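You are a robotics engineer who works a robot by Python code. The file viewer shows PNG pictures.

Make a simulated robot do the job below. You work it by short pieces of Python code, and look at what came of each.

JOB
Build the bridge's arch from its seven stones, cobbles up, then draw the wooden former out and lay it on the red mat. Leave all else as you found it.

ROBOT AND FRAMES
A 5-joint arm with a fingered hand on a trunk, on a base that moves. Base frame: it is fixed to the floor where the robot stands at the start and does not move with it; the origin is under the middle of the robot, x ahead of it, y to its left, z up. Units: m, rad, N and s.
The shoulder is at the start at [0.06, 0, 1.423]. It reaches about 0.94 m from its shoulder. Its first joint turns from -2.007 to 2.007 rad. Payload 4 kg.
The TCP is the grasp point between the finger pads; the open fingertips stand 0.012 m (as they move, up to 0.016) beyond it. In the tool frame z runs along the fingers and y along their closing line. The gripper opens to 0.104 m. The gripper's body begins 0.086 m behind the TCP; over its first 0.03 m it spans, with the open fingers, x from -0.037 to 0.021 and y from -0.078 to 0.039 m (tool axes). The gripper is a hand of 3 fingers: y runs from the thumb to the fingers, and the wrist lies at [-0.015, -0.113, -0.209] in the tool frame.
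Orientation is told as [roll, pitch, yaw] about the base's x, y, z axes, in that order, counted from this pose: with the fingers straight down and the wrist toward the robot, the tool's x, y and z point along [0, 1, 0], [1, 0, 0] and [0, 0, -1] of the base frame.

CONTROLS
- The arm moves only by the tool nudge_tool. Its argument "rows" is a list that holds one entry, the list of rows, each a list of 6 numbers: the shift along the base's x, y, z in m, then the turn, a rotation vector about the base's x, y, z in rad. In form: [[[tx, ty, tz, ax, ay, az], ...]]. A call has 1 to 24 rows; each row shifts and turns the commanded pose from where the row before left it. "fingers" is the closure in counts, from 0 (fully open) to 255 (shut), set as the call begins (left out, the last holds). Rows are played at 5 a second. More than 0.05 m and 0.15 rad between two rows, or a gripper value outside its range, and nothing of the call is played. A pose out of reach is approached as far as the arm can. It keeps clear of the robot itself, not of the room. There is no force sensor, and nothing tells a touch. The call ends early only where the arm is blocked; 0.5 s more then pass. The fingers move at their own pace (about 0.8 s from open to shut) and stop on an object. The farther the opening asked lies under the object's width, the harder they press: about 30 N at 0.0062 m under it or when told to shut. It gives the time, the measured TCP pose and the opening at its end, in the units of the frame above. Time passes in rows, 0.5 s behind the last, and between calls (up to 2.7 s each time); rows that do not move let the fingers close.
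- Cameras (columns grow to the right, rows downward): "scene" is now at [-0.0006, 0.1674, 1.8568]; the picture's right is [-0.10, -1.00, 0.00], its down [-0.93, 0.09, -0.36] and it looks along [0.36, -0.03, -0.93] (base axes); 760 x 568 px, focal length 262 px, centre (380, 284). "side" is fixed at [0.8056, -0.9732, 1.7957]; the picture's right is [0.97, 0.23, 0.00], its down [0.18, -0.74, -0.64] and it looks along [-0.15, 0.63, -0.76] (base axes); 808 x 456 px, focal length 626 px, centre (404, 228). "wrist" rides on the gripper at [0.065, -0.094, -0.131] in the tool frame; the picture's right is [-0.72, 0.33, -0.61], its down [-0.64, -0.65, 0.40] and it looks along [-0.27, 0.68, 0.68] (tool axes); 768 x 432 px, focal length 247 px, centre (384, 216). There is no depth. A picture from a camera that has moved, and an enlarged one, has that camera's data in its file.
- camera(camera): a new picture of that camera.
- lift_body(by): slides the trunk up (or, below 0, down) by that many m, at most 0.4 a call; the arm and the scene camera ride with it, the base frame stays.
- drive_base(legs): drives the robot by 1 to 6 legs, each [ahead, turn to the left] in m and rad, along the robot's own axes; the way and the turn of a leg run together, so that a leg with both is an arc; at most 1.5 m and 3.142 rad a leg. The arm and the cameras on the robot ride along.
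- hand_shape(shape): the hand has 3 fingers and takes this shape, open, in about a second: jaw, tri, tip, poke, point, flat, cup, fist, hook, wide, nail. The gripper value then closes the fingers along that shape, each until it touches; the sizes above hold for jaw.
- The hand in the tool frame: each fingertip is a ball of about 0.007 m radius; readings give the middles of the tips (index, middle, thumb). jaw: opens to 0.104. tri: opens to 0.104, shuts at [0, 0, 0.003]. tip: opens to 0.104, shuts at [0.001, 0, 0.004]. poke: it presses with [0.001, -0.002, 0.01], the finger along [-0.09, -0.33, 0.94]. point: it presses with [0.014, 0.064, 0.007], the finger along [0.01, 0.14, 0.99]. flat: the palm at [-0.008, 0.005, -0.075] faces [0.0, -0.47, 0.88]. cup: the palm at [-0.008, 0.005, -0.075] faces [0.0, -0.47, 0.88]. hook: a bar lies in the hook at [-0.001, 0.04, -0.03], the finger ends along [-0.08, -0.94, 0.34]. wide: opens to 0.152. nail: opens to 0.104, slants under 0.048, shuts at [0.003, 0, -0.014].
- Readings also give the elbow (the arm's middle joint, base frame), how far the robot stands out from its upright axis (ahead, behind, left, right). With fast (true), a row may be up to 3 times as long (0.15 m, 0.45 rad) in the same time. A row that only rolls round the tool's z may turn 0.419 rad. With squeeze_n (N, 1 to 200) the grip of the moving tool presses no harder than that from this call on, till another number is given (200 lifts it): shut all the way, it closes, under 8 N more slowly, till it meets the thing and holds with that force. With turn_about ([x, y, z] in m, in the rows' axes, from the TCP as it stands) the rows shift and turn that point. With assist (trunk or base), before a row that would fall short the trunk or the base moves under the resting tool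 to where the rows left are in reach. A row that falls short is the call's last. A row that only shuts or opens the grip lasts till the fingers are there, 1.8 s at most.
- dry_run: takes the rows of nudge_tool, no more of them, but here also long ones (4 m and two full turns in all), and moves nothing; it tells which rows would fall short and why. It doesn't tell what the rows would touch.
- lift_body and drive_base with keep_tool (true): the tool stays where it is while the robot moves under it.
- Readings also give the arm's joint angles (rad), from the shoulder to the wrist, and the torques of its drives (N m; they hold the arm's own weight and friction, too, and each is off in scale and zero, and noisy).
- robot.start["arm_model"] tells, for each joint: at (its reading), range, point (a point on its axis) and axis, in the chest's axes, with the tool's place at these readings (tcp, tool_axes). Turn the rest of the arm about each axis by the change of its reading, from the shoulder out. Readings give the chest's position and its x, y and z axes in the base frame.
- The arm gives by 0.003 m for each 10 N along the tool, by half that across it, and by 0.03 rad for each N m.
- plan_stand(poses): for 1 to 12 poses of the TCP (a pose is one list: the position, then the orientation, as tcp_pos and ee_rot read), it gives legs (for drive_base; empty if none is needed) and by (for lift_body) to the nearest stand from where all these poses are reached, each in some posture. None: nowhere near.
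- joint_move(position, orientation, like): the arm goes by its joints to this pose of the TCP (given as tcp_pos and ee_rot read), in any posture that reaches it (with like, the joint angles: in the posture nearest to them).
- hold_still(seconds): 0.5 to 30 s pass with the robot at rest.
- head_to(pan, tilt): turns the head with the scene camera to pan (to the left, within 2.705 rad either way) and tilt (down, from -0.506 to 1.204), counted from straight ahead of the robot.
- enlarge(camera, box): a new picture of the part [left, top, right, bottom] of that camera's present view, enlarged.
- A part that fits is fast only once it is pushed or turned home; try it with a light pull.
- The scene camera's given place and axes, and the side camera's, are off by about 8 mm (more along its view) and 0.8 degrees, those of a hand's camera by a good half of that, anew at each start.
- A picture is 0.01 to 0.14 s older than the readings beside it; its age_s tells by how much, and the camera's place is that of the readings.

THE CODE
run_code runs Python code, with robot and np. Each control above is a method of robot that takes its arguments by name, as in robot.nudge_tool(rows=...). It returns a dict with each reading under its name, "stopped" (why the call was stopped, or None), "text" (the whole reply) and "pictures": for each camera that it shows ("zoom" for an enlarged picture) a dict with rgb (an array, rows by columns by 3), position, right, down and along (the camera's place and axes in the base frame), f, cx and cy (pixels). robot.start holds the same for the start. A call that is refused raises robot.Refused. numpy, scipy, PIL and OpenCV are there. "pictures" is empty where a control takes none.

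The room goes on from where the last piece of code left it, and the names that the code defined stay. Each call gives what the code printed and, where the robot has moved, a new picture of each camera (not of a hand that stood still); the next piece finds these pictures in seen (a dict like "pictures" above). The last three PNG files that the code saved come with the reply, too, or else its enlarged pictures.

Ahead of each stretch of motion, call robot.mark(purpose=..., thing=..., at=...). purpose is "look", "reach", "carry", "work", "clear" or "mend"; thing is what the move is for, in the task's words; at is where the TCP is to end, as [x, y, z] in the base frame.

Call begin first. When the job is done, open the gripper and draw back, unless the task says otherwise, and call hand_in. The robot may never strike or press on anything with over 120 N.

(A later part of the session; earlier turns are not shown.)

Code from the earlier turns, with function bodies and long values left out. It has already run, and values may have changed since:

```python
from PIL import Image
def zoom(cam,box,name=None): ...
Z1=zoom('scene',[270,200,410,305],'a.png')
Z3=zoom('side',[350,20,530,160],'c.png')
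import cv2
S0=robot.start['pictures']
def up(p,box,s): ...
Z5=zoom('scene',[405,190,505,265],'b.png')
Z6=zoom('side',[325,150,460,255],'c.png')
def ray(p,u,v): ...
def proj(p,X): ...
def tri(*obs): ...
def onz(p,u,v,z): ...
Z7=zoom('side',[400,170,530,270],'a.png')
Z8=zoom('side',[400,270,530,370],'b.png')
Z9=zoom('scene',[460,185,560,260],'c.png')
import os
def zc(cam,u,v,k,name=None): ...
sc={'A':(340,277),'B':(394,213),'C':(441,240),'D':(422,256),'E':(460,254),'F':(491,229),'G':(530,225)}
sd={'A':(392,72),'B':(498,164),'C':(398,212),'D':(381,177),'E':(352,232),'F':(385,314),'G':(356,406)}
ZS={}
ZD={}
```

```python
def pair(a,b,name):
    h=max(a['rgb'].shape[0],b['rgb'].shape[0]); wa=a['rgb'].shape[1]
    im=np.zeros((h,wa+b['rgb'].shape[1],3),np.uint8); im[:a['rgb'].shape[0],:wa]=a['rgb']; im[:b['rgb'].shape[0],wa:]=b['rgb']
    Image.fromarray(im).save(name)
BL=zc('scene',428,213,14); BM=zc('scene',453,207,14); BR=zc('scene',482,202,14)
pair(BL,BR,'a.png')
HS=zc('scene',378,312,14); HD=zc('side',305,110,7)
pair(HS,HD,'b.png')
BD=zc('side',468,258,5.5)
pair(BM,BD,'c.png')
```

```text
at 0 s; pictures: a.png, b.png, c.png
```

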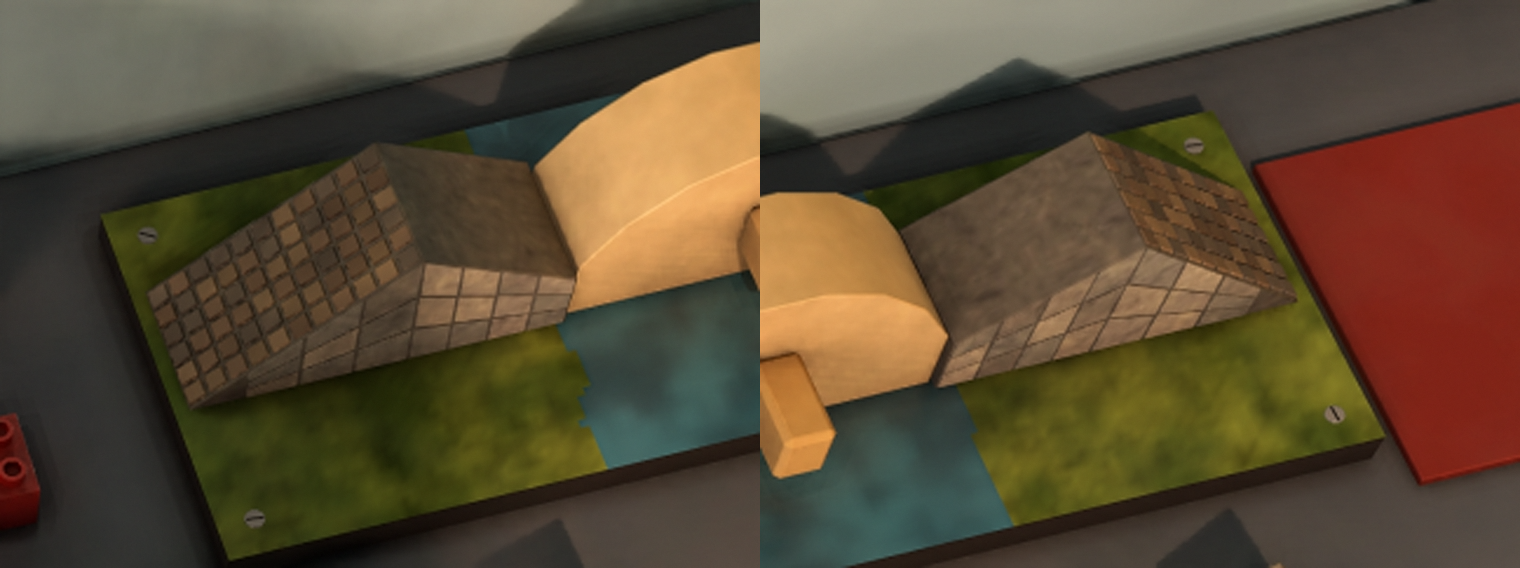

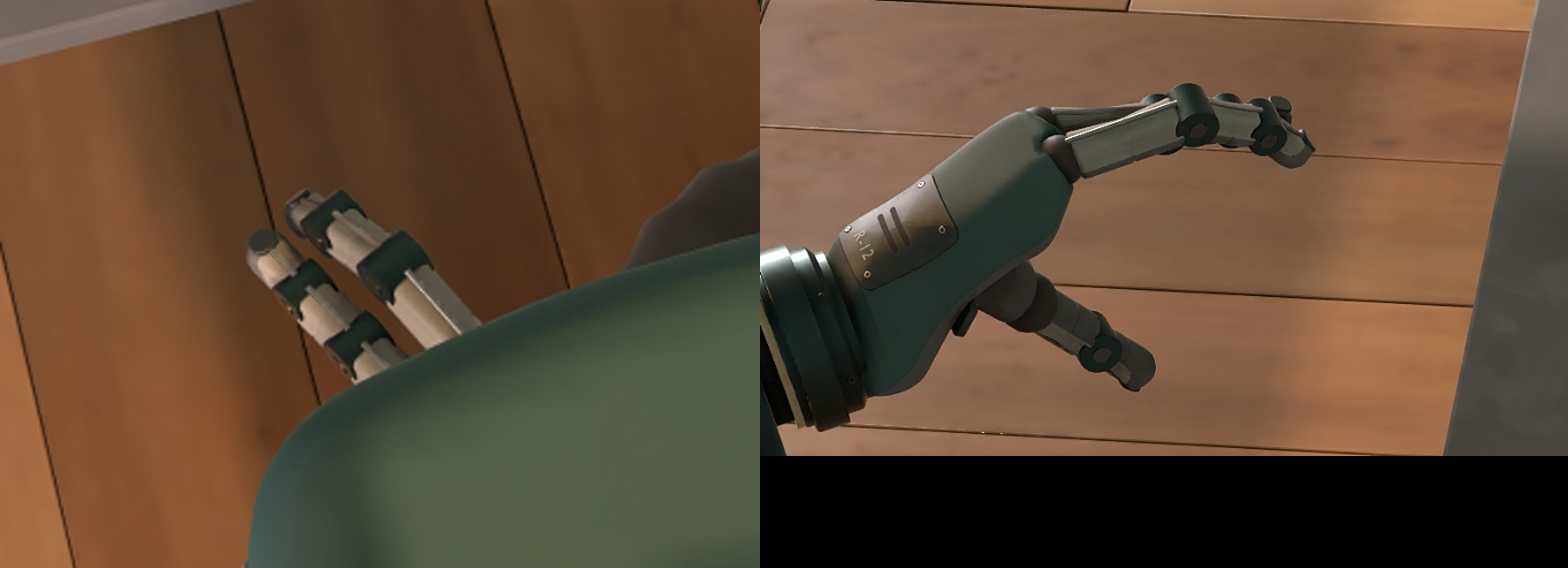

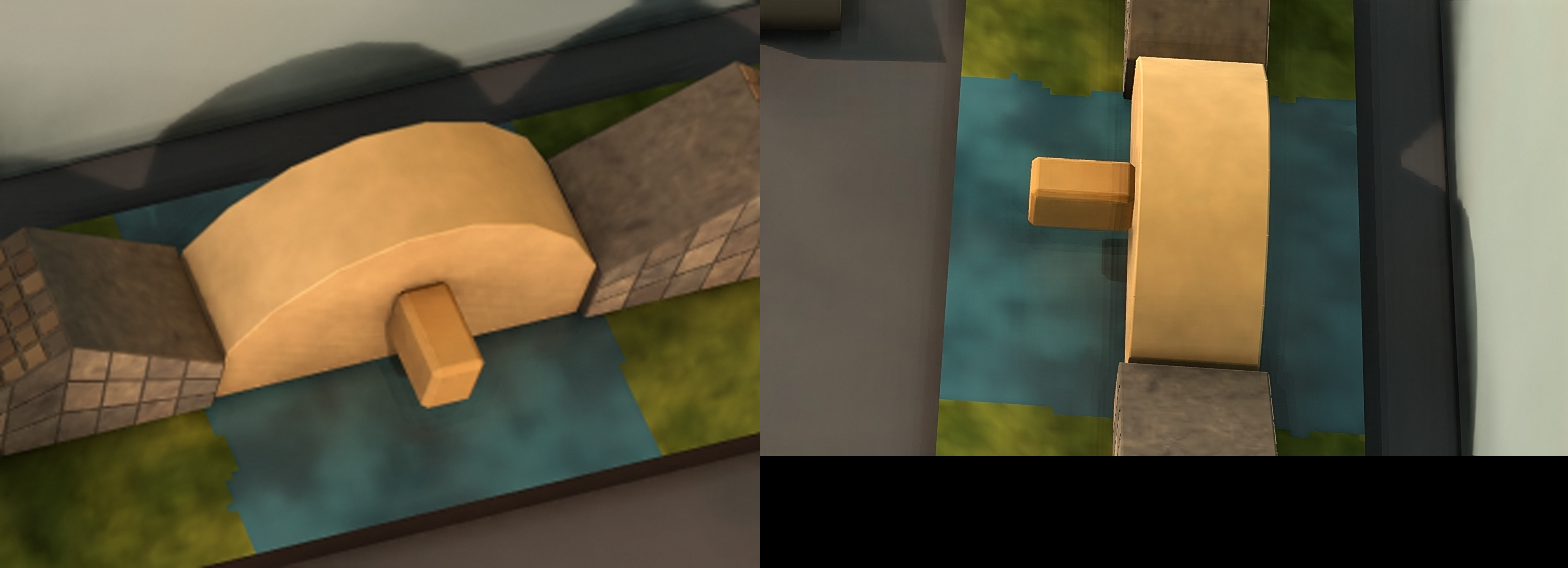

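```python
from scipy.optimize import least_squares
from scipy.spatial.transform import Rotation as Rot
R0=np.array([[0,1,0],[1,0,0],[0,0,-1.]]).T
def Rtool(rpy): return Rot.from_euler('xyz',rpy).as_matrix()@R0
def rpy_of(R): return Rot.from_matrix(R@R0.T).as_euler('xyz')
print(Rtool(robot.start['ee_rot']).T)
def corr(p,c):
    # c: 3 shift (camera axes), 3 rot (camera axes)
    M=np.stack([p['right'],p['down'],p['along']],1); U,_,Vt=np.linalg.svd(M); M=U@Vt
    M2=M@Rot.from_rotvec(c[3:6]).as_matrix()
    q=dict(p); q['position']=np.array(p['position'])+M@c[:3]; q['right'],q['down'],q['along']=M2.T
    return q
def Rz(a): return np.array([[np.cos(a),-np.sin(a),0],[np.sin(a),np.cos(a),0],[0,0,1]])
P0=dict(zt=0.82,bx=0.74,by=-0.25,ba=-0.15,bt=0.012,bl=0.19,bf=-0.09,bb=0.055,sl=0.175,sf=-0.075,sb=0.04,W=0.05,
        s_sp=0.068,z_sp=0.02,s_pk=0.11,z_pk=0.06,s_ft=0.18,z_ft=0.0)
for i in range(6): P0[f'cs{i}']=0.;P0[f'cd{i}']=0.
def Bp(P,w,s,z): return np.array([P['bx'],P['by'],P['zt']+P['bt']])+Rz(P['ba'])@np.array([w,s,z])
def bpt(P,n):
    k,lr,fb=n.split('_'); sg=1 if lr=='l' else -1; w=P['W']/2*(1 if fb=='b' else -1)
    if k=='bd': return Bp(P,P['b'+fb],sg*P['bl'],0)
    if k=='bd0': return Bp(P,P['b'+fb],sg*P['bl'],-P['bt'])
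    if k=='sc': return Bp(P,P['s'+fb],sg*P['sl'],0)
    if k=='sp0': return Bp(P,w,sg*P['s_sp'],0)
    return Bp(P,w,sg*P['s_'+k],P['z_'+k])
OB=[('s',BL,'bd_l_b',102,214),('s',BL,'bd_l_f',229,559),('s',BL,'sc_l_b',148,235),('s',BL,'sc_l_f',255,518),
('s',BL,'ft_l_b',149,291),('s',BL,'ft_l_f',192,408),('s',BL,'pk_l_b',377,143),('s',BL,'pk_l_f',426,264),('s',BL,'sp_l_b',531,163),('s',BL,'sp_l_f',575,277),('s',BL,'sp0_l_f',565,319),
('s',BR,'bd_r_b',454,112),('s',BR,'bd_r_f',624,437),('s',BR,'bd0_r_f',613,458),('s',BR,'sc_r_b',433,146),('s',BR,'sc_r_f',574,414),('s',BR,'pk_r_b',329,131),('s',BR,'pk_r_f',384,249),('s',BR,'ft_r_b',476,187),('s',BR,'ft_r_f',537,300),('s',BR,'sp0_r_f',177,387),
('d',Z7,'sc_l_f',291,85),('d',Z7,'sc_l_b',543,99),('d',Z7,'bd_l_f',264,64),('d',Z7,'bd_l_b',570,81),('d',Z7,'pk_l_f',392,120),('d',Z7,'pk_l_b',509,125),
('d',Z8,'sc_r_f',248,345),('d',Z8,'sc_r_b',556,367),('d',Z8,'bd_r_f',213,374),('d',Z8,'bd_r_b',591,401),('d',Z8,'bd0_r_f',214,388),('d',Z8,'pk_r_f',383,136),('d',Z8,'pk_r_b',512,142),('d',Z8,'ft_r_f',370,371),('d',Z8,'ft_r_b',501,379),('d',Z8,'sp_r_f',380,57),('d',Z8,'sp_r_b',505,63)]
# stones: profile (a along table, z); corners 0,1 on the table, 2 above 1, 3 above 0. a axis = local y; local x = width
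init={'A':(0.54,0.27,0.0),'B':(0.79,0.02,-1.7),'C':(0.59,-0.16,0.2),'D':(0.54,-0.05,0.5),'E':(0.49,-0.21,0.5),'F':(0.57,-0.39,0.2),'G':(0.53,-0.54,0.3)}
for k,(x,y,a) in init.items():
    P0.update({k+'x':x,k+'y':y,k+'a':a,k+'L':0.03,k+'a2':0.012,k+'z2':0.03,k+'a3':-0.012,k+'z3':0.03,k+'W':0.05})
def prof(P,k): return np.array([[-P[k+'L']/2,0],[P[k+'L']/2,0],[P[k+'a2'],P[k+'z2']],[P[k+'a3'],P[k+'z3']]])
def spt(P,k,i,fb):
    a,z=prof(P,k)[i]
    return np.array([P[k+'x'],P[k+'y'],P['zt']])+Rz(P[k+'a'])@np.array([P[k+'W']/2*(1 if fb=='b' else -1),a,z])
# 0: right-bottom, 1: left-bottom, 2: left-top, 3: right-top (seen from the robot; B: its 'front' is the left end)
OS={'A':([('2b',280,222),('3b',386,165),('3f',456,315),('2f',349,374),('1f',379,401),('0f',455,367)],[('2f',1088,165),('2b',1243,155),('3b',1254,202),('3f',1098,212),('0f',1099,280)]),
'B':([('2f',303,222),('2b',464,186),('3b',492,265),('3f',329,302),('0f',326,343),('0b',484,308)],[('3f',1114,144),('2f',1226,151),('2b',1228,279),('3b',1114,272),('0b',1119,333),('1b',1203,337)]),
'C':([('2b',312,220),('3b',420,180),('3f',488,322),('2f',379,366),('1f',376,405),('0f',449,384)],[('2f',1066,165),('2b',1261,169),('3b',1261,249),('3f',1060,244),('0f',1064,305),('0b',1258,310)]),
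'D':([('1b',224,309),('2b',310,193),('3b',417,133),('3f',537,257),('2f',433,317),('1f',342,433),('0f',519,297)],[('2f',1059,156),('2b',1230,115),('3b',1278,249),('3f',1104,292),('0f',1104,340),('0b',1275,297),('1f',1036,183)]),
'E':([('1b',244,298),('2b',318,208),('3b',385,170),('3f',511,294),('2f',445,333),('1f',368,424),('0f',484,332)],[('2f',1058,178),('2b',1250,131),('3b',1284,239),('3f',1091,287),('0f',1093,334),('0b',1284,288),('1f',1049,207)]),
'F':([('2b',294,216),('3b',395,170),('3f',479,305),('2f',377,353),('1f',359,394),('0f',491,351),('1b',278,257)],[('2f',1061,120),('2b',1275,120),('3b',1277,205),('3f',1056,205),('0f',1058,346),('0b',1277,346)]),
'G':([('2b',267,246),('3b',407,168),('3f',516,296),('2f',373,378),('1f',343,419),('0f',525,336),('1b',239,289)],[('2f',1032,66),('2b',1273,43),('3b',1284,205),('3f',1034,227),('0f',1053,432),('0b',1301,406)])}
tips0=np.array(robot.start['tcp_pos'])+np.array(robot.start['fingertips'])@Rtool(robot.start['ee_rot']).T
OH=[('s',HS,0,265,250),('s',HS,1,303,212),('d',HD,1,537,150),('d',HD,2,375,367)]
keys=list(P0)
def cams(P): return {'s':np.array([P[f'cs{i}'] for i in range(6)]),'d':np.array([P[f'cd{i}'] for i in range(6)])}
def res(x):
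    P=dict(zip(keys,x));C=cams(P);r=[]
    for c,p,n,u,v in OB: r+=list((proj(corr(p,C[c]),bpt(P,n))-[u,v])/1.5)
    for k,(a,b) in OS.items():
        q=corr(ZS[k],C['s'])
        for n,u,v in a: r+=list((proj(q,spt(P,k,int(n[0]),n[1]))-[u,v])/2)
        q=corr(ZD[k],C['d'])
        for n,u,v in b: r+=list((proj(q,spt(P,k,int(n[0]),n[1]))-[u-760,v])/2)
    for c,p,i,u,v in OH: r+=list((proj(corr(p,C[c]),tips0[i])-[u,v])/8)
    for c in 'sd': r+=list(C[c]/np.array([.006,.006,.01,.01,.01,.01]))
    return np.array(r)
sol=least_squares(res,[P0[k] for k in keys],loss='soft_l1',x_scale=0.01)
P=dict(zip(keys,sol.x)); print(np.sqrt(np.mean(sol.fun**2)),np.abs(sol.fun).max())
print({k:round(v,4) for k,v in P.items() if k[0] not in 'ABCDEFG'})
for k in 'ABCDEFG':
    pr=prof(P,k); print(k,np.array([P[k+'x'],P[k+'y'],np.degrees(P[k+'a']),P[k+'W']]),(pr*1000).round(1).tolist(),(np.linalg.norm(pr-np.roll(pr,-1,0),axis=1)*1000).round(1))
print(sol.fun[-20:])
```

```text
[[-0.6018  0.7934  0.0916]
 [ 0.4787  0.2665  0.8366]
 [ 0.6393  0.5473 -0.5401]]
0.5792622694112917 2.507697808527761
{'zt': np.float64(0.8022), 'bx': np.float64(0.7652), 'by': np.float64(-0.228), 'ba': np.float64(0.1593), 'bt': np.float64(0.0119), 'bl': np.float64(0.204), 'bf': np.float64(-0.0845), 'bb': np.float64(0.0593), 'sl': np.float64(0.191), 'sf': np.float64(-0.0716), 'sb': np.float64(0.0466), 'W': np.float64(0.0497), 's_sp': np.float64(0.0666), 'z_sp': np.float64(0.0225), 's_pk': np.float64(0.1244), 'z_pk': np.float64(0.0516), 's_ft': np.float64(0.198), 'z_ft': np.float64(0.0004), 'cs0': np.float64(-0.0079), 'cd0': np.float64(0.0011), 'cs1': np.float64(0.0028), 'cd1': np.float64(0.002), 'cs2': np.float64(-0.0021), 'cd2': np.float64(0.0026), 'cs3': np.float64(0.0083), 'cd3': np.float64(-0.0036), 'cs4': np.float64(-0.0192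), 'cd4': np.float64(-0.0022), 'cs5': np.float64(0.011), 'cd5': np.float64(-0.0054)}
A [ 0.4622  0.3284 20.2116  0.0494] [[-11.3, 0.0], [11.3, 0.0], [15.6, 24.0], [-16.6, 29.5]] [22.6 24.4 32.7 29.9]
B [  0.7751   0.0488 -81.3772   0.0498] [[-11.6, 0.0], [11.6, 0.0], [15.6, 23.4], [-14.9, 23.7]] [23.1 23.7 30.5 24. ]
C [ 0.593  -0.1423 11.9251  0.05  ] [[-11.5, 0.0], [11.5, 0.0], [15.4, 23.7], [-16.4, 29.1]] [23.  24.  32.3 29.5]
D [ 0.5266 -0.0411 32.8715  0.0497] [[-32.8, 0.0], [32.8, 0.0], [5.6, 35.5], [-35.6, 22.3]] [65.7 44.8 43.3 22.4]
E [ 0.5139 -0.2088 31.9209  0.0495] [[-22.0, 0.0], [22.0, 0.0], [4.0, 32.0], [-24.4, 22.4]] [43.9 36.7 30.  22.5]
F [ 0.631  -0.3864 13.768   0.0497] [[-21.4, 0.0], [21.4, 0.0], [25.0, 22.9], [-3.6, 31.6]] [42.8 23.2 29.9 36.3]
G [ 0.6294 -0.5696 19.588   0.0496] [[-32.0, 0.0], [32.0, 0.0], [35.9, 23.5], [-5.2, 36.4]] [64.1 23.9 43.  45.2]
[-0.1922  0.7362  0.2052 -0.0167  0.2379 -0.0261  0.4962 -0.1032 -1.3157  0.464  -0.2095  0.829  -1.9215  1.0958  0.1833  0.3335  0.2585 -0.3574
 -0.225  -0.5418]
at 0 s; pictures: none, as the robot has not moved
```

```python
C=cams(P)
BO=np.array([P['bx'],P['by'],P['zt']+P['bt']]); BRm=Rz(P['ba'])
def toB(X): return (np.asarray(X)-BO)@BRm
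def fromB(x): return BO+np.asarray(x)@BRm.T
cs=lambda p:corr(p,C['s']); cd=lambda p:corr(p,C['d'])
def onw(p,u,v,w):
    o,d=ray(p,u,v); o=toB(o); d=d@BRm; return o+d*(w-o[0])/d[0]
zt=P['zt']
sc0=cs(S0['scene']); sd0=cd(S0['side'])
print('table corners'); 
for u,v in [(145,347),(563,241),(524,177),(150,263)]: print(toB(onz(sc0,u,v,zt)))
print('side edges',[toB(onz(sd0,u,v,zt)) for u,v in [(282,455),(373,10),(529,455),(508,10)]])
print('floor pts')
for n,(u,v) in dict(legR=(486,305),legR2=(495,289),legL=(252,356),legL2=(235,342),back1=(315,505),side1=(523,282),side2=(565,372),side3=(570,371)).items(): print(n,onz(sc0,u,v,0),toB(onz(sc0,u,v,0)))
print('side floor',[(onz(sd0,u,v,0),toB(onz(sd0,u,v,0))) for u,v in [(78,350)]])
q=cs(BM)
print('former front',[onw(q,u,v,-0.0235).round(4).tolist() for u,v in [(217,397),(225,354),(271,312),(333,270),(394,241),(455,226),(525,223),(578,239),(596,267),(578,312)]])
print('former back',[onw(q,u,v,0.0235).round(4).tolist() for u,v in [(183,251),(224,210),(288,166),(356,135),(426,121),(484,122),(528,139),(549,161)]])
qd=cd(BD)
for a,b in [((402,293),(1133-760,163)),((443,283),(1133-760,206)),((433,376),(1038-760,157)),((478,359),(1035-760,199))]: print('peg',toB(tri((q,*a),(qd,*b))[0]),tri((q,*a),(qd,*b))[1])
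print('mat',[toB(onz(cs(Z9),u,v,zt+0.003)) for u,v in [(230,64),(481,6),(581,171),(318,234)]])
print('applicator top',toB(tri((cs(Z1),654,197),(cd(Z3),277,184))[0]))
for k in 'ABCDEFG': print(k,toB([P[k+'x'],P[k+'y'],zt]),np.degrees(P[k+'a']-P['ba']))
print('robot',toB([0,0,0]))
a=zc('scene',520,330,3.2); b=zc('scene',380,480,2.5); pair(a,b,'a.png')
a=zoom('side',[0,0,400,456],'b.png')
```

```text
table corners
[-0.2966  1.4196 -0.0119]
[-0.298  -0.4233 -0.0119]
[ 0.092  -0.4228 -0.0119]
[ 0.0953  1.4241 -0.0119]
side edges [array([-0.2964, -0.3977, -0.0119]), array([-0.2966,  0.9015, -0.0119]), array([ 0.0931, -0.3665, -0.0119]), array([ 0.0949,  0.9338, -0.0119])]
floor pts
legR [ 0.4894 -0.613   0.    ] [-0.3334 -0.3363 -0.8141]
legR2 [ 0.6049 -0.7103  0.    ] [-0.2348 -0.4507 -0.8141]
legL [0.2969 1.0804 0.    ] [-0.2547  1.3662 -0.8141]
legL2 [0.4069 1.2097 0.    ] [-0.1256  1.4764 -0.8141]
back1 [-0.5805  0.6482  0.    ] [-1.1896  1.0786 -0.8141]
side1 [ 0.6378 -0.9331  0.    ] [-0.2377 -0.6759 -0.8141]
side2 [-0.0193 -1.0154 -0.    ] [-0.8995 -0.6529 -0.8141]
side3 [-0.0165 -1.0502  0.    ] [-0.9022 -0.6877 -0.8141]
side floor [(array([-0.4394, -0.2582,  0.    ]), array([-1.1941,  0.1613, -0.8141]))]
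former front [[-0.0235, 0.065, 0.002], [-0.0235, 0.0671, 0.026], [-0.0235, 0.055, 0.0436], [-0.0235, 0.0371, 0.0587], [-0.0235, 0.0183, 0.0667], [-0.0235, -0.0024, 0.067], [-0.0235, -0.0285, 0.0597], [-0.0235, -0.0516, 0.0439], [-0.0235, -0.0636, 0.0256], [-0.0235, -0.0645, 0.0016]]
former back [[0.0235, 0.0641, 0.0206], [0.0235, 0.0531, 0.0378], [0.0235, 0.0341, 0.0534], [0.0235, 0.0123, 0.0614], [0.0235, -0.0123, 0.0602], [0.0235, -0.0346, 0.0525], [0.0235, -0.0544, 0.0379], [0.0235, -0.0662, 0.023]]
peg [-0.0231  0.0077  0.0365] [9.494407255798569e-05, 9.494407255824472e-05]
peg [-0.0219 -0.0083  0.0336] [0.0006752108404350014, 0.0006752108404350347]
peg [-0.0559  0.009   0.0349] [4.29813045367038e-05, 4.2981304536835617e-05]
peg [-0.0549 -0.0081  0.0344] [0.0014980314041174545, 0.001498031404117569]
mat [array([ 0.0398, -0.2145, -0.0089]), array([ 0.0392, -0.3916, -0.0089]), array([-0.099 , -0.3926, -0.0089]), array([-0.0986, -0.2134, -0.0089])]
applicator top [-0.1691  0.3582  0.1627]
A [-0.2109  0.5975 -0.0119] 11.081838974911921
B [ 0.0537  0.2718 -0.0119] -90.5069075371941
C [-0.1564  0.1119 -0.0119] 2.7953758080635955
D [-0.2059  0.2224 -0.0119] 23.741813254943185
E [-0.2451  0.0588 -0.0119] 22.791155539020167
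F [-0.1576 -0.135  -0.0119] 4.638268550358683
G [-0.1883 -0.3157 -0.0119] 10.458225577412675
robot [-0.7193  0.3465 -0.8141]
at 0 s; pictures: a.png, b.png
```

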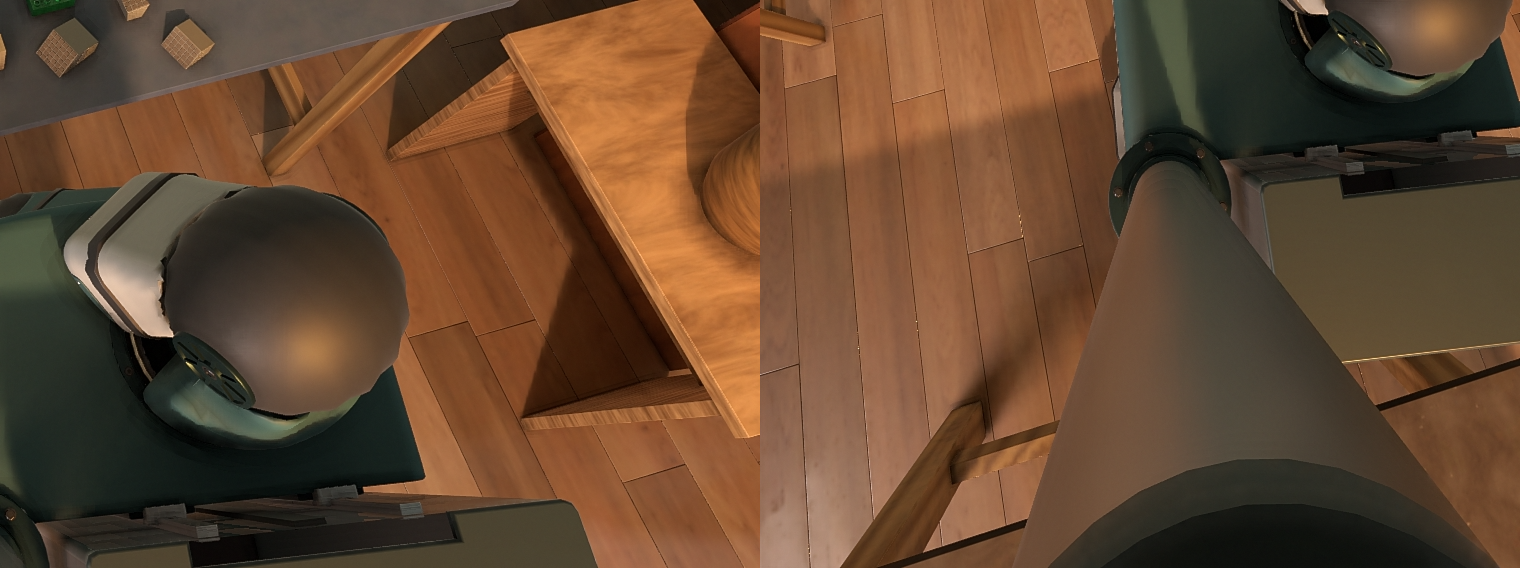

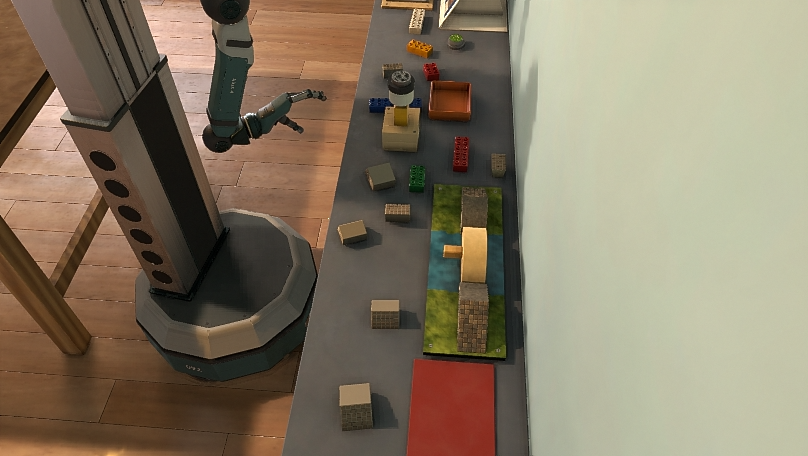

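```python
AM=robot.start['arm_model']; JI=[0,1,3,5,6]
AT=np.array(AM['at']); PT=np.array(AM['point']); AX=np.array(AM['axis'])
RT0=np.array(AM['tool_axes']).T; U,_,Vt=np.linalg.svd(RT0); RT0=U@Vt; T0=np.array(AM['tcp'])
RNG=np.array(AM['range'])[JI]
def fk(q,pts=False):
    R=np.eye(3);t=np.zeros(3);L=[]
    for j,qq in zip(JI,q):
        L.append(R@PT[j]+t)
        Rj=Rot.from_rotvec(AX[j]/np.linalg.norm(AX[j])*(qq-AT[j])).as_matrix()
        t=R@(PT[j]-Rj@PT[j])+t; R=R@Rj
    return (R@T0+t,R@RT0,L) if pts else (R@T0+t,R@RT0)
q0=np.array(robot.start['joint angles'])[JI]
print(fk(q0)); 
ra=RT0.T@AX[6]; print('roll axis in tool',ra,'wrist in tool',RT0.T@(PT[5]-T0),RT0.T@(PT[6]-T0))
print('links',np.linalg.norm(PT[3]-PT[1]),np.linalg.norm(PT[5]-PT[3]))
print(fk([0,np.pi/2,0,0,0],True))
# base outline
for h in (0.2,0.25):
    print(h,[onz(sd0,u,v,h)[:2].round(3).tolist() for u,v in [(135,285),(137,318),(163,346),(208,358),(257,350),(297,322),(316,280),(312,240),(284,217),(240,209)]])
print('mast foot',[onz(sd0,u,v,0.25)[:2].round(3).tolist() for u,v in [(152,293),(190,296),(229,228)]])
print('chest top',[onz(sc0,u,v,1.32)[:2].round(3).tolist() for u,v in [(532,393),(372,322),(371,395)]])
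print(proj(cd(HD),S0['wrist']['position']))
a=zc('side',262,128,14,'a.png')
print(proj(cd(a),S0['wrist']['position']))
for ang in (0.005,0.01,0.02,0.04,0.08):
    n=np.cross(AX[6],AX[5]); r=robot.dry_run(rows=[[[0,0,0.03,*(n*ang)]]]); print(ang,r['text'])
```

```text
(array([ 0.2814,  0.1898, -0.6694]), array([[-0.6049,  0.4771,  0.6375],
       [ 0.7909,  0.2667,  0.5508],
       [ 0.0928,  0.8374, -0.5387]]))
roll axis in tool [0.     0.6018 0.7987] wrist in tool [-0.0151 -0.1135 -0.2092] [-0.0151 -0.0713 -0.1533]
links 0.3414981405513066 0.356584940792513
(array([ 0.9895,  0.015 , -0.0352]), array([[-0.0001,  0.6018,  0.7986],
       [ 1.    , -0.0001,  0.0002],
       [ 0.0002,  0.7986, -0.6018]]), [array([ 0.06  , -0.0002, -0.0999]), array([ 0.06  , -0.0002,  0.0001]), array([ 0.3995, -0.0002, -0.0373]), array([ 0.7541, -0.0001,  0.0001]), array([ 0.8241, -0.0001,  0.0001])])
0.2 [[-0.256, -0.096], [-0.191, -0.202], [-0.072, -0.269], [0.07, -0.274], [0.195, -0.217], [0.274, -0.103], [0.279, 0.054], [0.215, 0.202], [0.091, 0.274], [-0.067, 0.272]]
0.25 [[-0.223, -0.124], [-0.159, -0.226], [-0.044, -0.291], [0.093, -0.296], [0.214, -0.241], [0.29, -0.13], [0.296, 0.022], [0.233, 0.165], [0.113, 0.235], [-0.04, 0.233]]
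mast foot [[-0.159, -0.138], [-0.046, -0.121], [-0.041, 0.149]]
chest top [[-0.038, -0.095], [0.128, 0.191], [-0.012, 0.205]]
[-25.115  263.3828]
[137.7867  48.5252]
0.005 would fall short: row 1 (row 1: joint 4 at its end (1 is at the shoulder); short by 0.03 m and 0.0 rad; the last pose is in reach with the trunk moved by 0.05 m; with assist the robot looks for a place from which the rows are in reach)
fingertips at the last pose, as now bent (base frame): [[0.307, 0.211, 0.831], [0.318, 0.199, 0.829], [0.254, 0.175, 0.733]]
0.01 would fall short: row 1 (row 1: joint 4 at its end (1 is at the shoulder); short by 0.03 m and 0.017 rad; no clear posture reaches the last pose from here; with assist the robot looks for a place from which the rows are in reach)
fingertips at the last pose, as now bent (base frame): [[0.307, 0.212, 0.831], [0.318, 0.199, 0.829], [0.254, 0.174, 0.733]]
0.02 would fall short: row 1 (row 1: joint 4 at its end (1 is at the shoulder); short by 0.03 m and 0.017 rad; no clear posture reaches the last pose from here; with assist the robot looks for a place from which the rows are in reach)
fingertips at the last pose, as now bent (base frame): [[0.307, 0.212, 0.831], [0.318, 0.199, 0.829], [0.254, 0.174, 0.733]]
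0.04 would fall short: row 1 (row 1: joint 4 at its end (1 is at the shoulder); short by 0.03 m and 0.035 rad; no clear posture reaches the last pose from here; with assist the robot looks for a place from which the rows are in reach)
fingertips at the last pose, as now bent (base frame): [[0.306, 0.212, 0.831], [0.318, 0.2, 0.829], [0.255, 0.173, 0.733]]
0.08 would fall short: row 1 (row 1: joint 4 at its end (1 is at the shoulder); short by 0.03 m and 0.07 rad; no clear posture reaches the last pose from here; with assist the robot looks for a place from which the rows are in reach)
fingertips at the last pose, as now bent (base frame): [[0.305, 0.213, 0.831], [0.317, 0.202, 0.829], [0.256, 0.172, 0.733]]
at 0 s; pictures: scene, wrist, side, a.png
```

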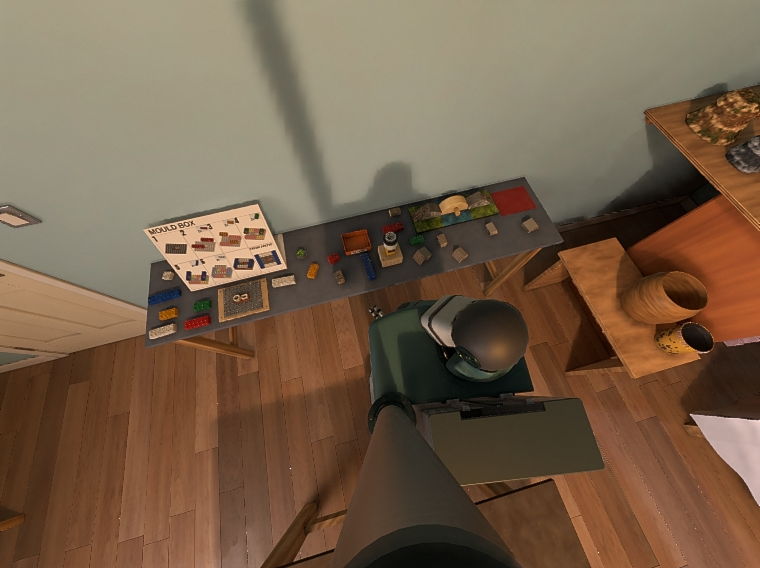

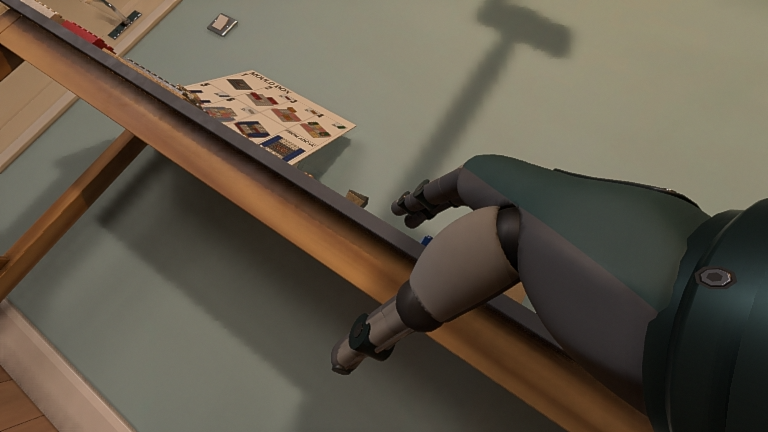

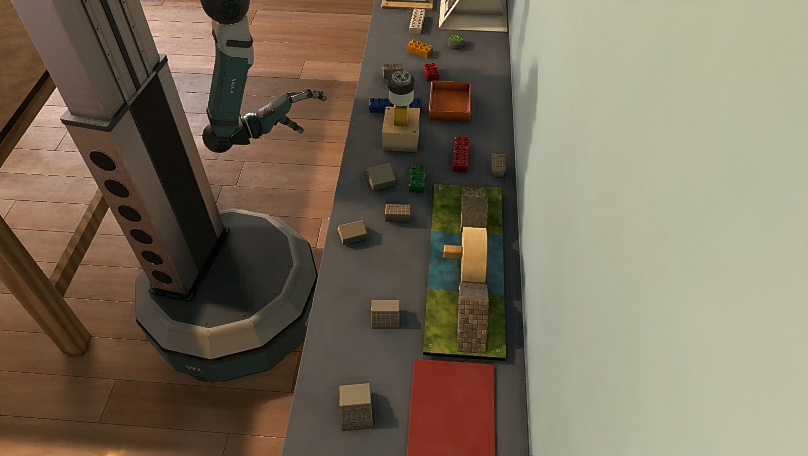

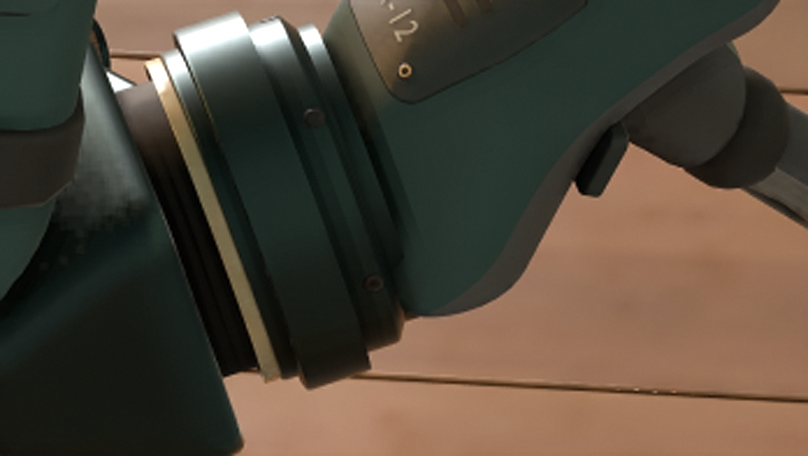

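```python
print('block top',[toB(tri((cs(Z1),*a),(cd(Z3),*b))[0]).round(3).tolist() for a,b in [((602,330),(228,283)),((719,307),(216,367)),((585,250),(339,287)),((694,228),(336,371))]])
for n,pts,z in [('green',[(35,365),(135,342),(149,378),(45,402)],0.019)]: print(n,[toB(onz(cs(Z5),u,v,zt+z)).round(3).tolist() for u,v in pts])
for n,pts,z in [('red',[(610,144),(718,121),(725,147),(617,171)],0.019),('tray',[(388,188),(521,157),(550,255),(413,286)],0.035),('red2',[(310,311),(361,285),(380,313),(329,339)],0.019),('blue',[(491,294),(527,286),(578,414),(540,424)],0.019),('yellow',[(225,341),(264,348),(242,418),(202,409)],0.019)]: print(n,[toB(onz(cs(Z1),u,v,zt+z)).round(3).tolist() for u,v in pts])
rad=np.radians;deg=np.degrees
def Rx(a): return np.array([[1,0,0],[0,np.cos(a),-np.sin(a)],[0,np.sin(a),np.cos(a)]])
WR=RT0.T@(PT[5]-T0); RA=ra/np.linalg.norm(ra)
def ik(p,R,qi):
    # chest frame; position exact, orientation as near as may be
    def f(q):
        a,b=fk(q); return np.r_[(a-p)*30,Rot.from_matrix(b@R.T).as_rotvec()]
    s=least_squares(f,qi,method='lm'); r=f(s.x)
    return s.x,np.linalg.norm(r[:3])/30,np.linalg.norm(r[3:])
def ik0(p,R,rollsign=None):
    w=p+R@WR-PT[1]; az=np.arctan2(w[1],w[0]); r=np.hypot(w[0],w[1]); d=min(np.hypot(r,w[2]),0.6975)
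    l1,l2=0.3415,0.3566; line=np.arctan2(r,w[2])
    a1=np.arccos((l1**2+d*d-l2**2)/(2*l1*d)); a2=np.arccos((l2**2+d*d-l1**2)/(2*l2*d))
    q2=line-a1-0.1097; q4=line+a2+0.105-q2
    ax=R@RA; pit=np.arctan2(ax[0]*np.cos(az)+ax[1]*np.sin(az),ax[2])%(2*np.pi)
    q=np.array([-az,q2,q4,pit-q2-q4,0.]); Rq=fk(q)[1]
    q[4]=Rot.from_matrix(Rq.T@R).as_rotvec()@RA
    return ik(p,R,q)
def RB(yaw,phi): return Rz(yaw)@Rx(phi)@R0      # tool orientation in the bridge frame
def line(p,yaw,phi):
    R=RB(yaw,phi); w=np.array(p)+R@WR; ax=R@RA; a=np.arctan2(ax[1],ax[0])
    if np.cos(a)<0: a=(a+2*np.pi)%(2*np.pi)-np.pi
    return w,a
def miss(S,p,yaw,phi):
    w,a=line(p,yaw,phi); return np.arctan2(w[1]-S[1],w[0]-S[0])-a
from scipy.optimize import brentq
def phi_for(S,p,yaw): return brentq(lambda f:miss(S,p,yaw,f),-1.3,1.3)
pos={k:toB([P[k+'x'],P[k+'y'],zt+0.018]) for k in 'ABCDEFG'}; yw={k:P[k+'a']-P['ba'] for k in 'ABCDEFG'}
yw['A']+=np.pi; yw['B']+=np.pi
tg={'D':(0.079,0.045,27),'G':(-0.079,0.045,-27),'E':(0.054,0.064,45),'F':(-0.054,0.064,-45),'A':(0.028,0.075,-18),'C':(-0.028,0.075,18),'B':(0,0.078,0)}
def show(k,S1,S2,dy=0):
    f1=phi_for(S1,pos[k],yw[k]+rad(dy)); pl=[0,tg[k][0],tg[k][1]]; f2=phi_for(S2,pl,0)
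    w1,a1=line(pos[k],yw[k]+rad(dy),f1); w2,a2=line(pl,0,f2)
    print(k,'pick phi %.1f az %.1f r %.3f | place phi %.1f az %.1f r %.3f | turn %.1f need %d'%(deg(f1),deg(a1),np.linalg.norm(w1[:2]-S1),deg(f2),deg(a2),np.linalg.norm(w2[:2]-S2),deg(f2-f1),tg[k][2]))
SS=[(-0.73,0.02),(-0.685,-0.32),(-0.62,0.39),(-0.63,0.13),(-0.68,-0.22),(-0.55,0.47),(-0.62,0.136),(-0.6,-0.19),(-0.5,0.51)]
show('D',SS[0],SS[1]);show('G',SS[1],SS[2]);show('E',SS[3],SS[4]);show('F',SS[4],SS[5]);show('A',SS[5],SS[6]);show('C',SS[6],SS[7]);show('B',SS[7],SS[8],-9)
```

```text
block top [[-0.206, 0.407, 0.041], [-0.208, 0.314, 0.041], [-0.129, 0.403, 0.043], [-0.129, 0.314, 0.041]]
green [[-0.107, 0.25, 0.007], [-0.108, 0.187, 0.007], [-0.134, 0.187, 0.007], [-0.133, 0.252, 0.007]]
red [[-0.014, 0.352, 0.007], [-0.017, 0.256, 0.007], [-0.044, 0.258, 0.007], [-0.042, 0.353, 0.007]]
tray [[-0.017, 0.546, 0.023], [-0.017, 0.431, 0.023], [-0.115, 0.43, 0.023], [-0.113, 0.545, 0.023]]
red2 [[-0.104, 0.632, 0.007], [-0.092, 0.587, 0.007], [-0.122, 0.577, 0.007], [-0.134, 0.622, 0.007]]
blue [[-0.129, 0.484, 0.007], [-0.129, 0.454, 0.007], [-0.252, 0.442, 0.007], [-0.253, 0.473, 0.007]]
yellow [[-0.113, 0.704, 0.007], [-0.128, 0.675, 0.007], [-0.184, 0.702, 0.007], [-0.168, 0.732, 0.007]]
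D pick phi -2.9 az 19.9 r 0.449 | place phi 23.4 az 27.8 r 0.646 | turn 26.4 need 27
G pick phi -8.2 az -0.3 r 0.382 | place phi -33.1 az -35.9 r 0.626 | turn -24.9 need -27
E pick phi -27.6 az -8.8 r 0.251 | place phi 15.7 az 19.7 r 0.602 | turn 43.2 need 45
F pick phi 2.1 az 7.4 r 0.415 | place phi -42.7 az -42.0 r 0.587 | turn -44.8 need -45
A pick phi 10.4 az 24.5 r 0.484 | place phi -8.0 az -10.5 r 0.515 | turn -18.4 need -18
C pick phi -5.3 az -4.2 r 0.351 | place phi 9.9 az 12.9 r 0.499 | turn 15.2 need 18
Traceback (most recent call last):
  File "code10", line 40, in <module>
    show('D',SS[0],SS[1]);show('G',SS[1],SS[2]);show('E',SS[3],SS[4]);show('F',SS[4],SS[5]);show('A',SS[5],SS[6]);show('C',SS[6],SS[7]);show('B',SS[7],SS[8],-9)
                                                                                                                                        ~~~~^^^^^^^^^^^^^^^^^^^^
  File "code10", line 36, in show
    f1=phi_for(S1,pos[k],yw[k]+rad(dy)); pl=[0,tg[k][0],tg[k][1]]; f2=phi_for(S2,pl,0)
  File "code10", line 31, in phi_for
    def phi_for(S,p,yaw): return brentq(lambda f:miss(S,p,yaw,f),-1.3,1.3)
                                 ~~~~~~^^^^^^^^^^^^^^^^^^^^^^^^^^^^^^^^^^^
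ValueError: f(a) and f(b) must have different signs
at 0 s; pictures: none, as the robot has not moved
```

```python
ST=robot.start; LOG=[]
def upd(r,show=True):
    global ST
    ST=r; LOG.append({k:v for k,v in r.items() if k!='pictures'})
    if show:
        p,R=tool(); 
        print('t %.1f'%r['clock'],'stopped',r['stopped'],'| tcpB',toB(p),'rpyB',deg(rpy_of(BRm.T@R)).round(2),'open',r['opening'],'q',np.array(r['joint angles'])[JI],'baseB',baseB().round(4),'chest z',r['chest position'][2])
    return r
def tool(r=None):
    r=r or ST; return np.array(r['tcp_pos']),Rtool(r['ee_rot'])
def toolB(r=None):
    p,R=tool(r); return toB(p),BRm.T@R
def chest(r=None):
    r=r or ST; M=np.array(r['chest axes']).T; U,_,Vt=np.linalg.svd(M); return np.array(r['chest position']),U@Vt
def baseB(r=None):
    c,M=chest(r); b=toB(c); h=np.arctan2(M[1,0],M[0,0])-P['ba']; return np.array([b[0],b[1],deg(h)])
def shoulderB(r=None):
    c,M=chest(r); return toB(c+M@PT[1])
def arc(b,d,t):
    h=rad(b[2]); ch=d*np.sinc(t/2/np.pi); return np.array([b[0]+ch*np.cos(h+t/2),b[1]+ch*np.sin(h+t/2),b[2]+deg(t)])
def wrap(a): return (a+np.pi)%(2*np.pi)-np.pi
def legs_to(b,g,back=False):
    # turn on the spot, then one arc that ends at g with its heading
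    v=np.array(g[:2])-b[:2]; c=np.arctan2(v[1],v[0])+(np.pi if back else 0); t=2*wrap(rad(g[2])-c)
    d=np.linalg.norm(v)/np.sinc(t/2/np.pi)*(-1 if back else 1)
    return [[0.,float(wrap(c-t/2-rad(b[2])))],[float(d),float(t)]]
def arc_to(b,g,back=False):
    v=np.array(g[:2])-b[:2]; c=np.arctan2(v[1],v[0])+(np.pi if back else 0); t=2*wrap(c-rad(b[2]))
    return [[float(np.linalg.norm(v)/np.sinc(t/2/np.pi)*(-1 if back else 1)),float(t)]]
b=baseB(); L=legs_to(b,[-0.742,0.08,-85]); print(b,L)
robot.mark(purpose='reach',thing='left springer stone',at=fromB(pos['D']).round(3).tolist())
r=upd(robot.drive_base(legs=L)); print(r['text'])
```

```text
[-0.7182  0.3464 -9.1297] [[0.0, -1.6767973711014332], [0.2688196992448492, 0.35261145921183257]]
t 6.3 stopped None | tcpB [-0.528  -0.1829 -0.0607] rpyB [  9.74 -56.78 -55.48] open 0.1035 q [-0.646  2.59   0.918 -2.011  0.093] baseB [ -0.7412   0.0798 -84.753 ] chest z 1.4228
clock: 6.3
tcp_pos: [0.2729, -0.4924, 0.7534]
ee_rot: [0.17, -0.991, -0.809]
opening: 0.1035
shape: jaw
fingertips: [[0.0063, 0.058, 0.0029], [-0.012, 0.0595, 0.0043], [0.0004, -0.0591, 0.0022]]
joint angles: [-0.646, 2.59, 0.0, 0.918, 0.0, -2.011, 0.093]
joint torques: [-0.56, -6.22, -0.33, 0.14, 0.12, -1.18, 0.01]
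elbow: [0.1482, -0.4148, 1.1111]
trunk travel left (down, up): [-0.936, 0.054]
robot x, y, heading: [0.0225, -0.2652, -1.318]
stands out: [0.331, 0.286, 0.326, 0.326]
chest position: [0.0207, -0.2668, 1.4228]
chest axes: [[0.2483, -0.9687, -0.0006], [0.9687, 0.2483, -0.0002], [0.0003, -0.0005, 1.0]]
head pan, tilt: [-0.096, 1.199]
at 6 s; pictures: scene, wrist, side
```

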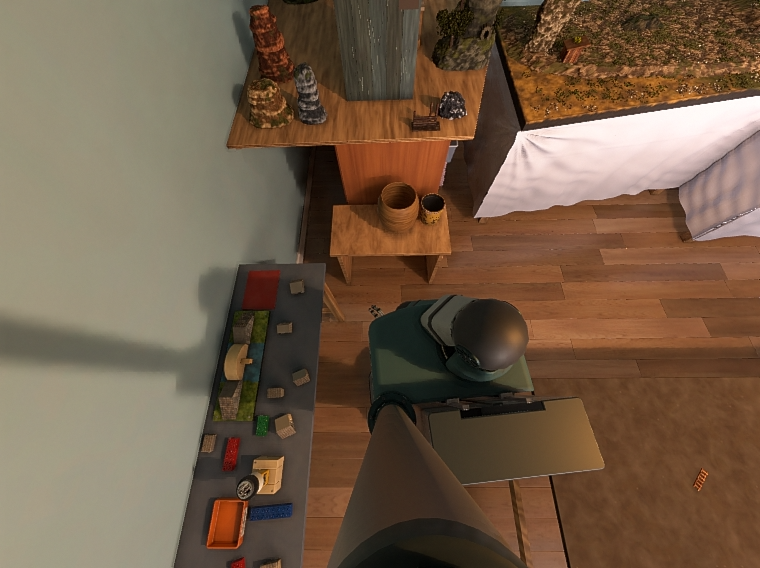

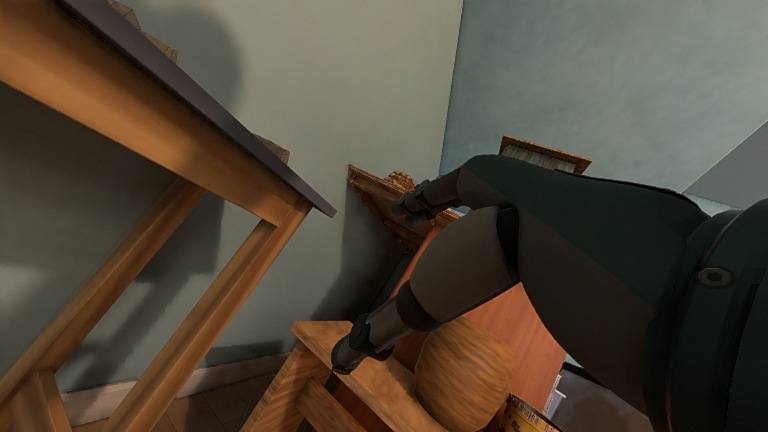

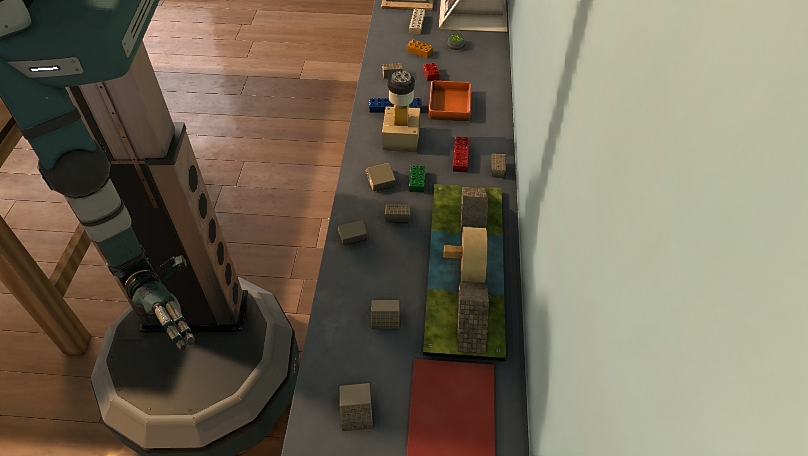

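```python
a=zc('side',160,300,5,'a.png'); print(proj(cd(a),seen['wrist']['position']),a['f'])
HD2=a; ST1=ST
V1=zc('scene',240,365,6,'b.png'); V1b=zc('scene',262,420,6,'c.png'); V1c=zc('scene',275,305,6)
print(seen['scene']['position'],seen['scene']['along'])
```

```text
[519.9828  80.3071] 3104.9
[ 0.1821 -0.2255  1.8568] [ 0.0558 -0.3576 -0.9322]
at 6 s; pictures: a.png, b.png, c.png
```

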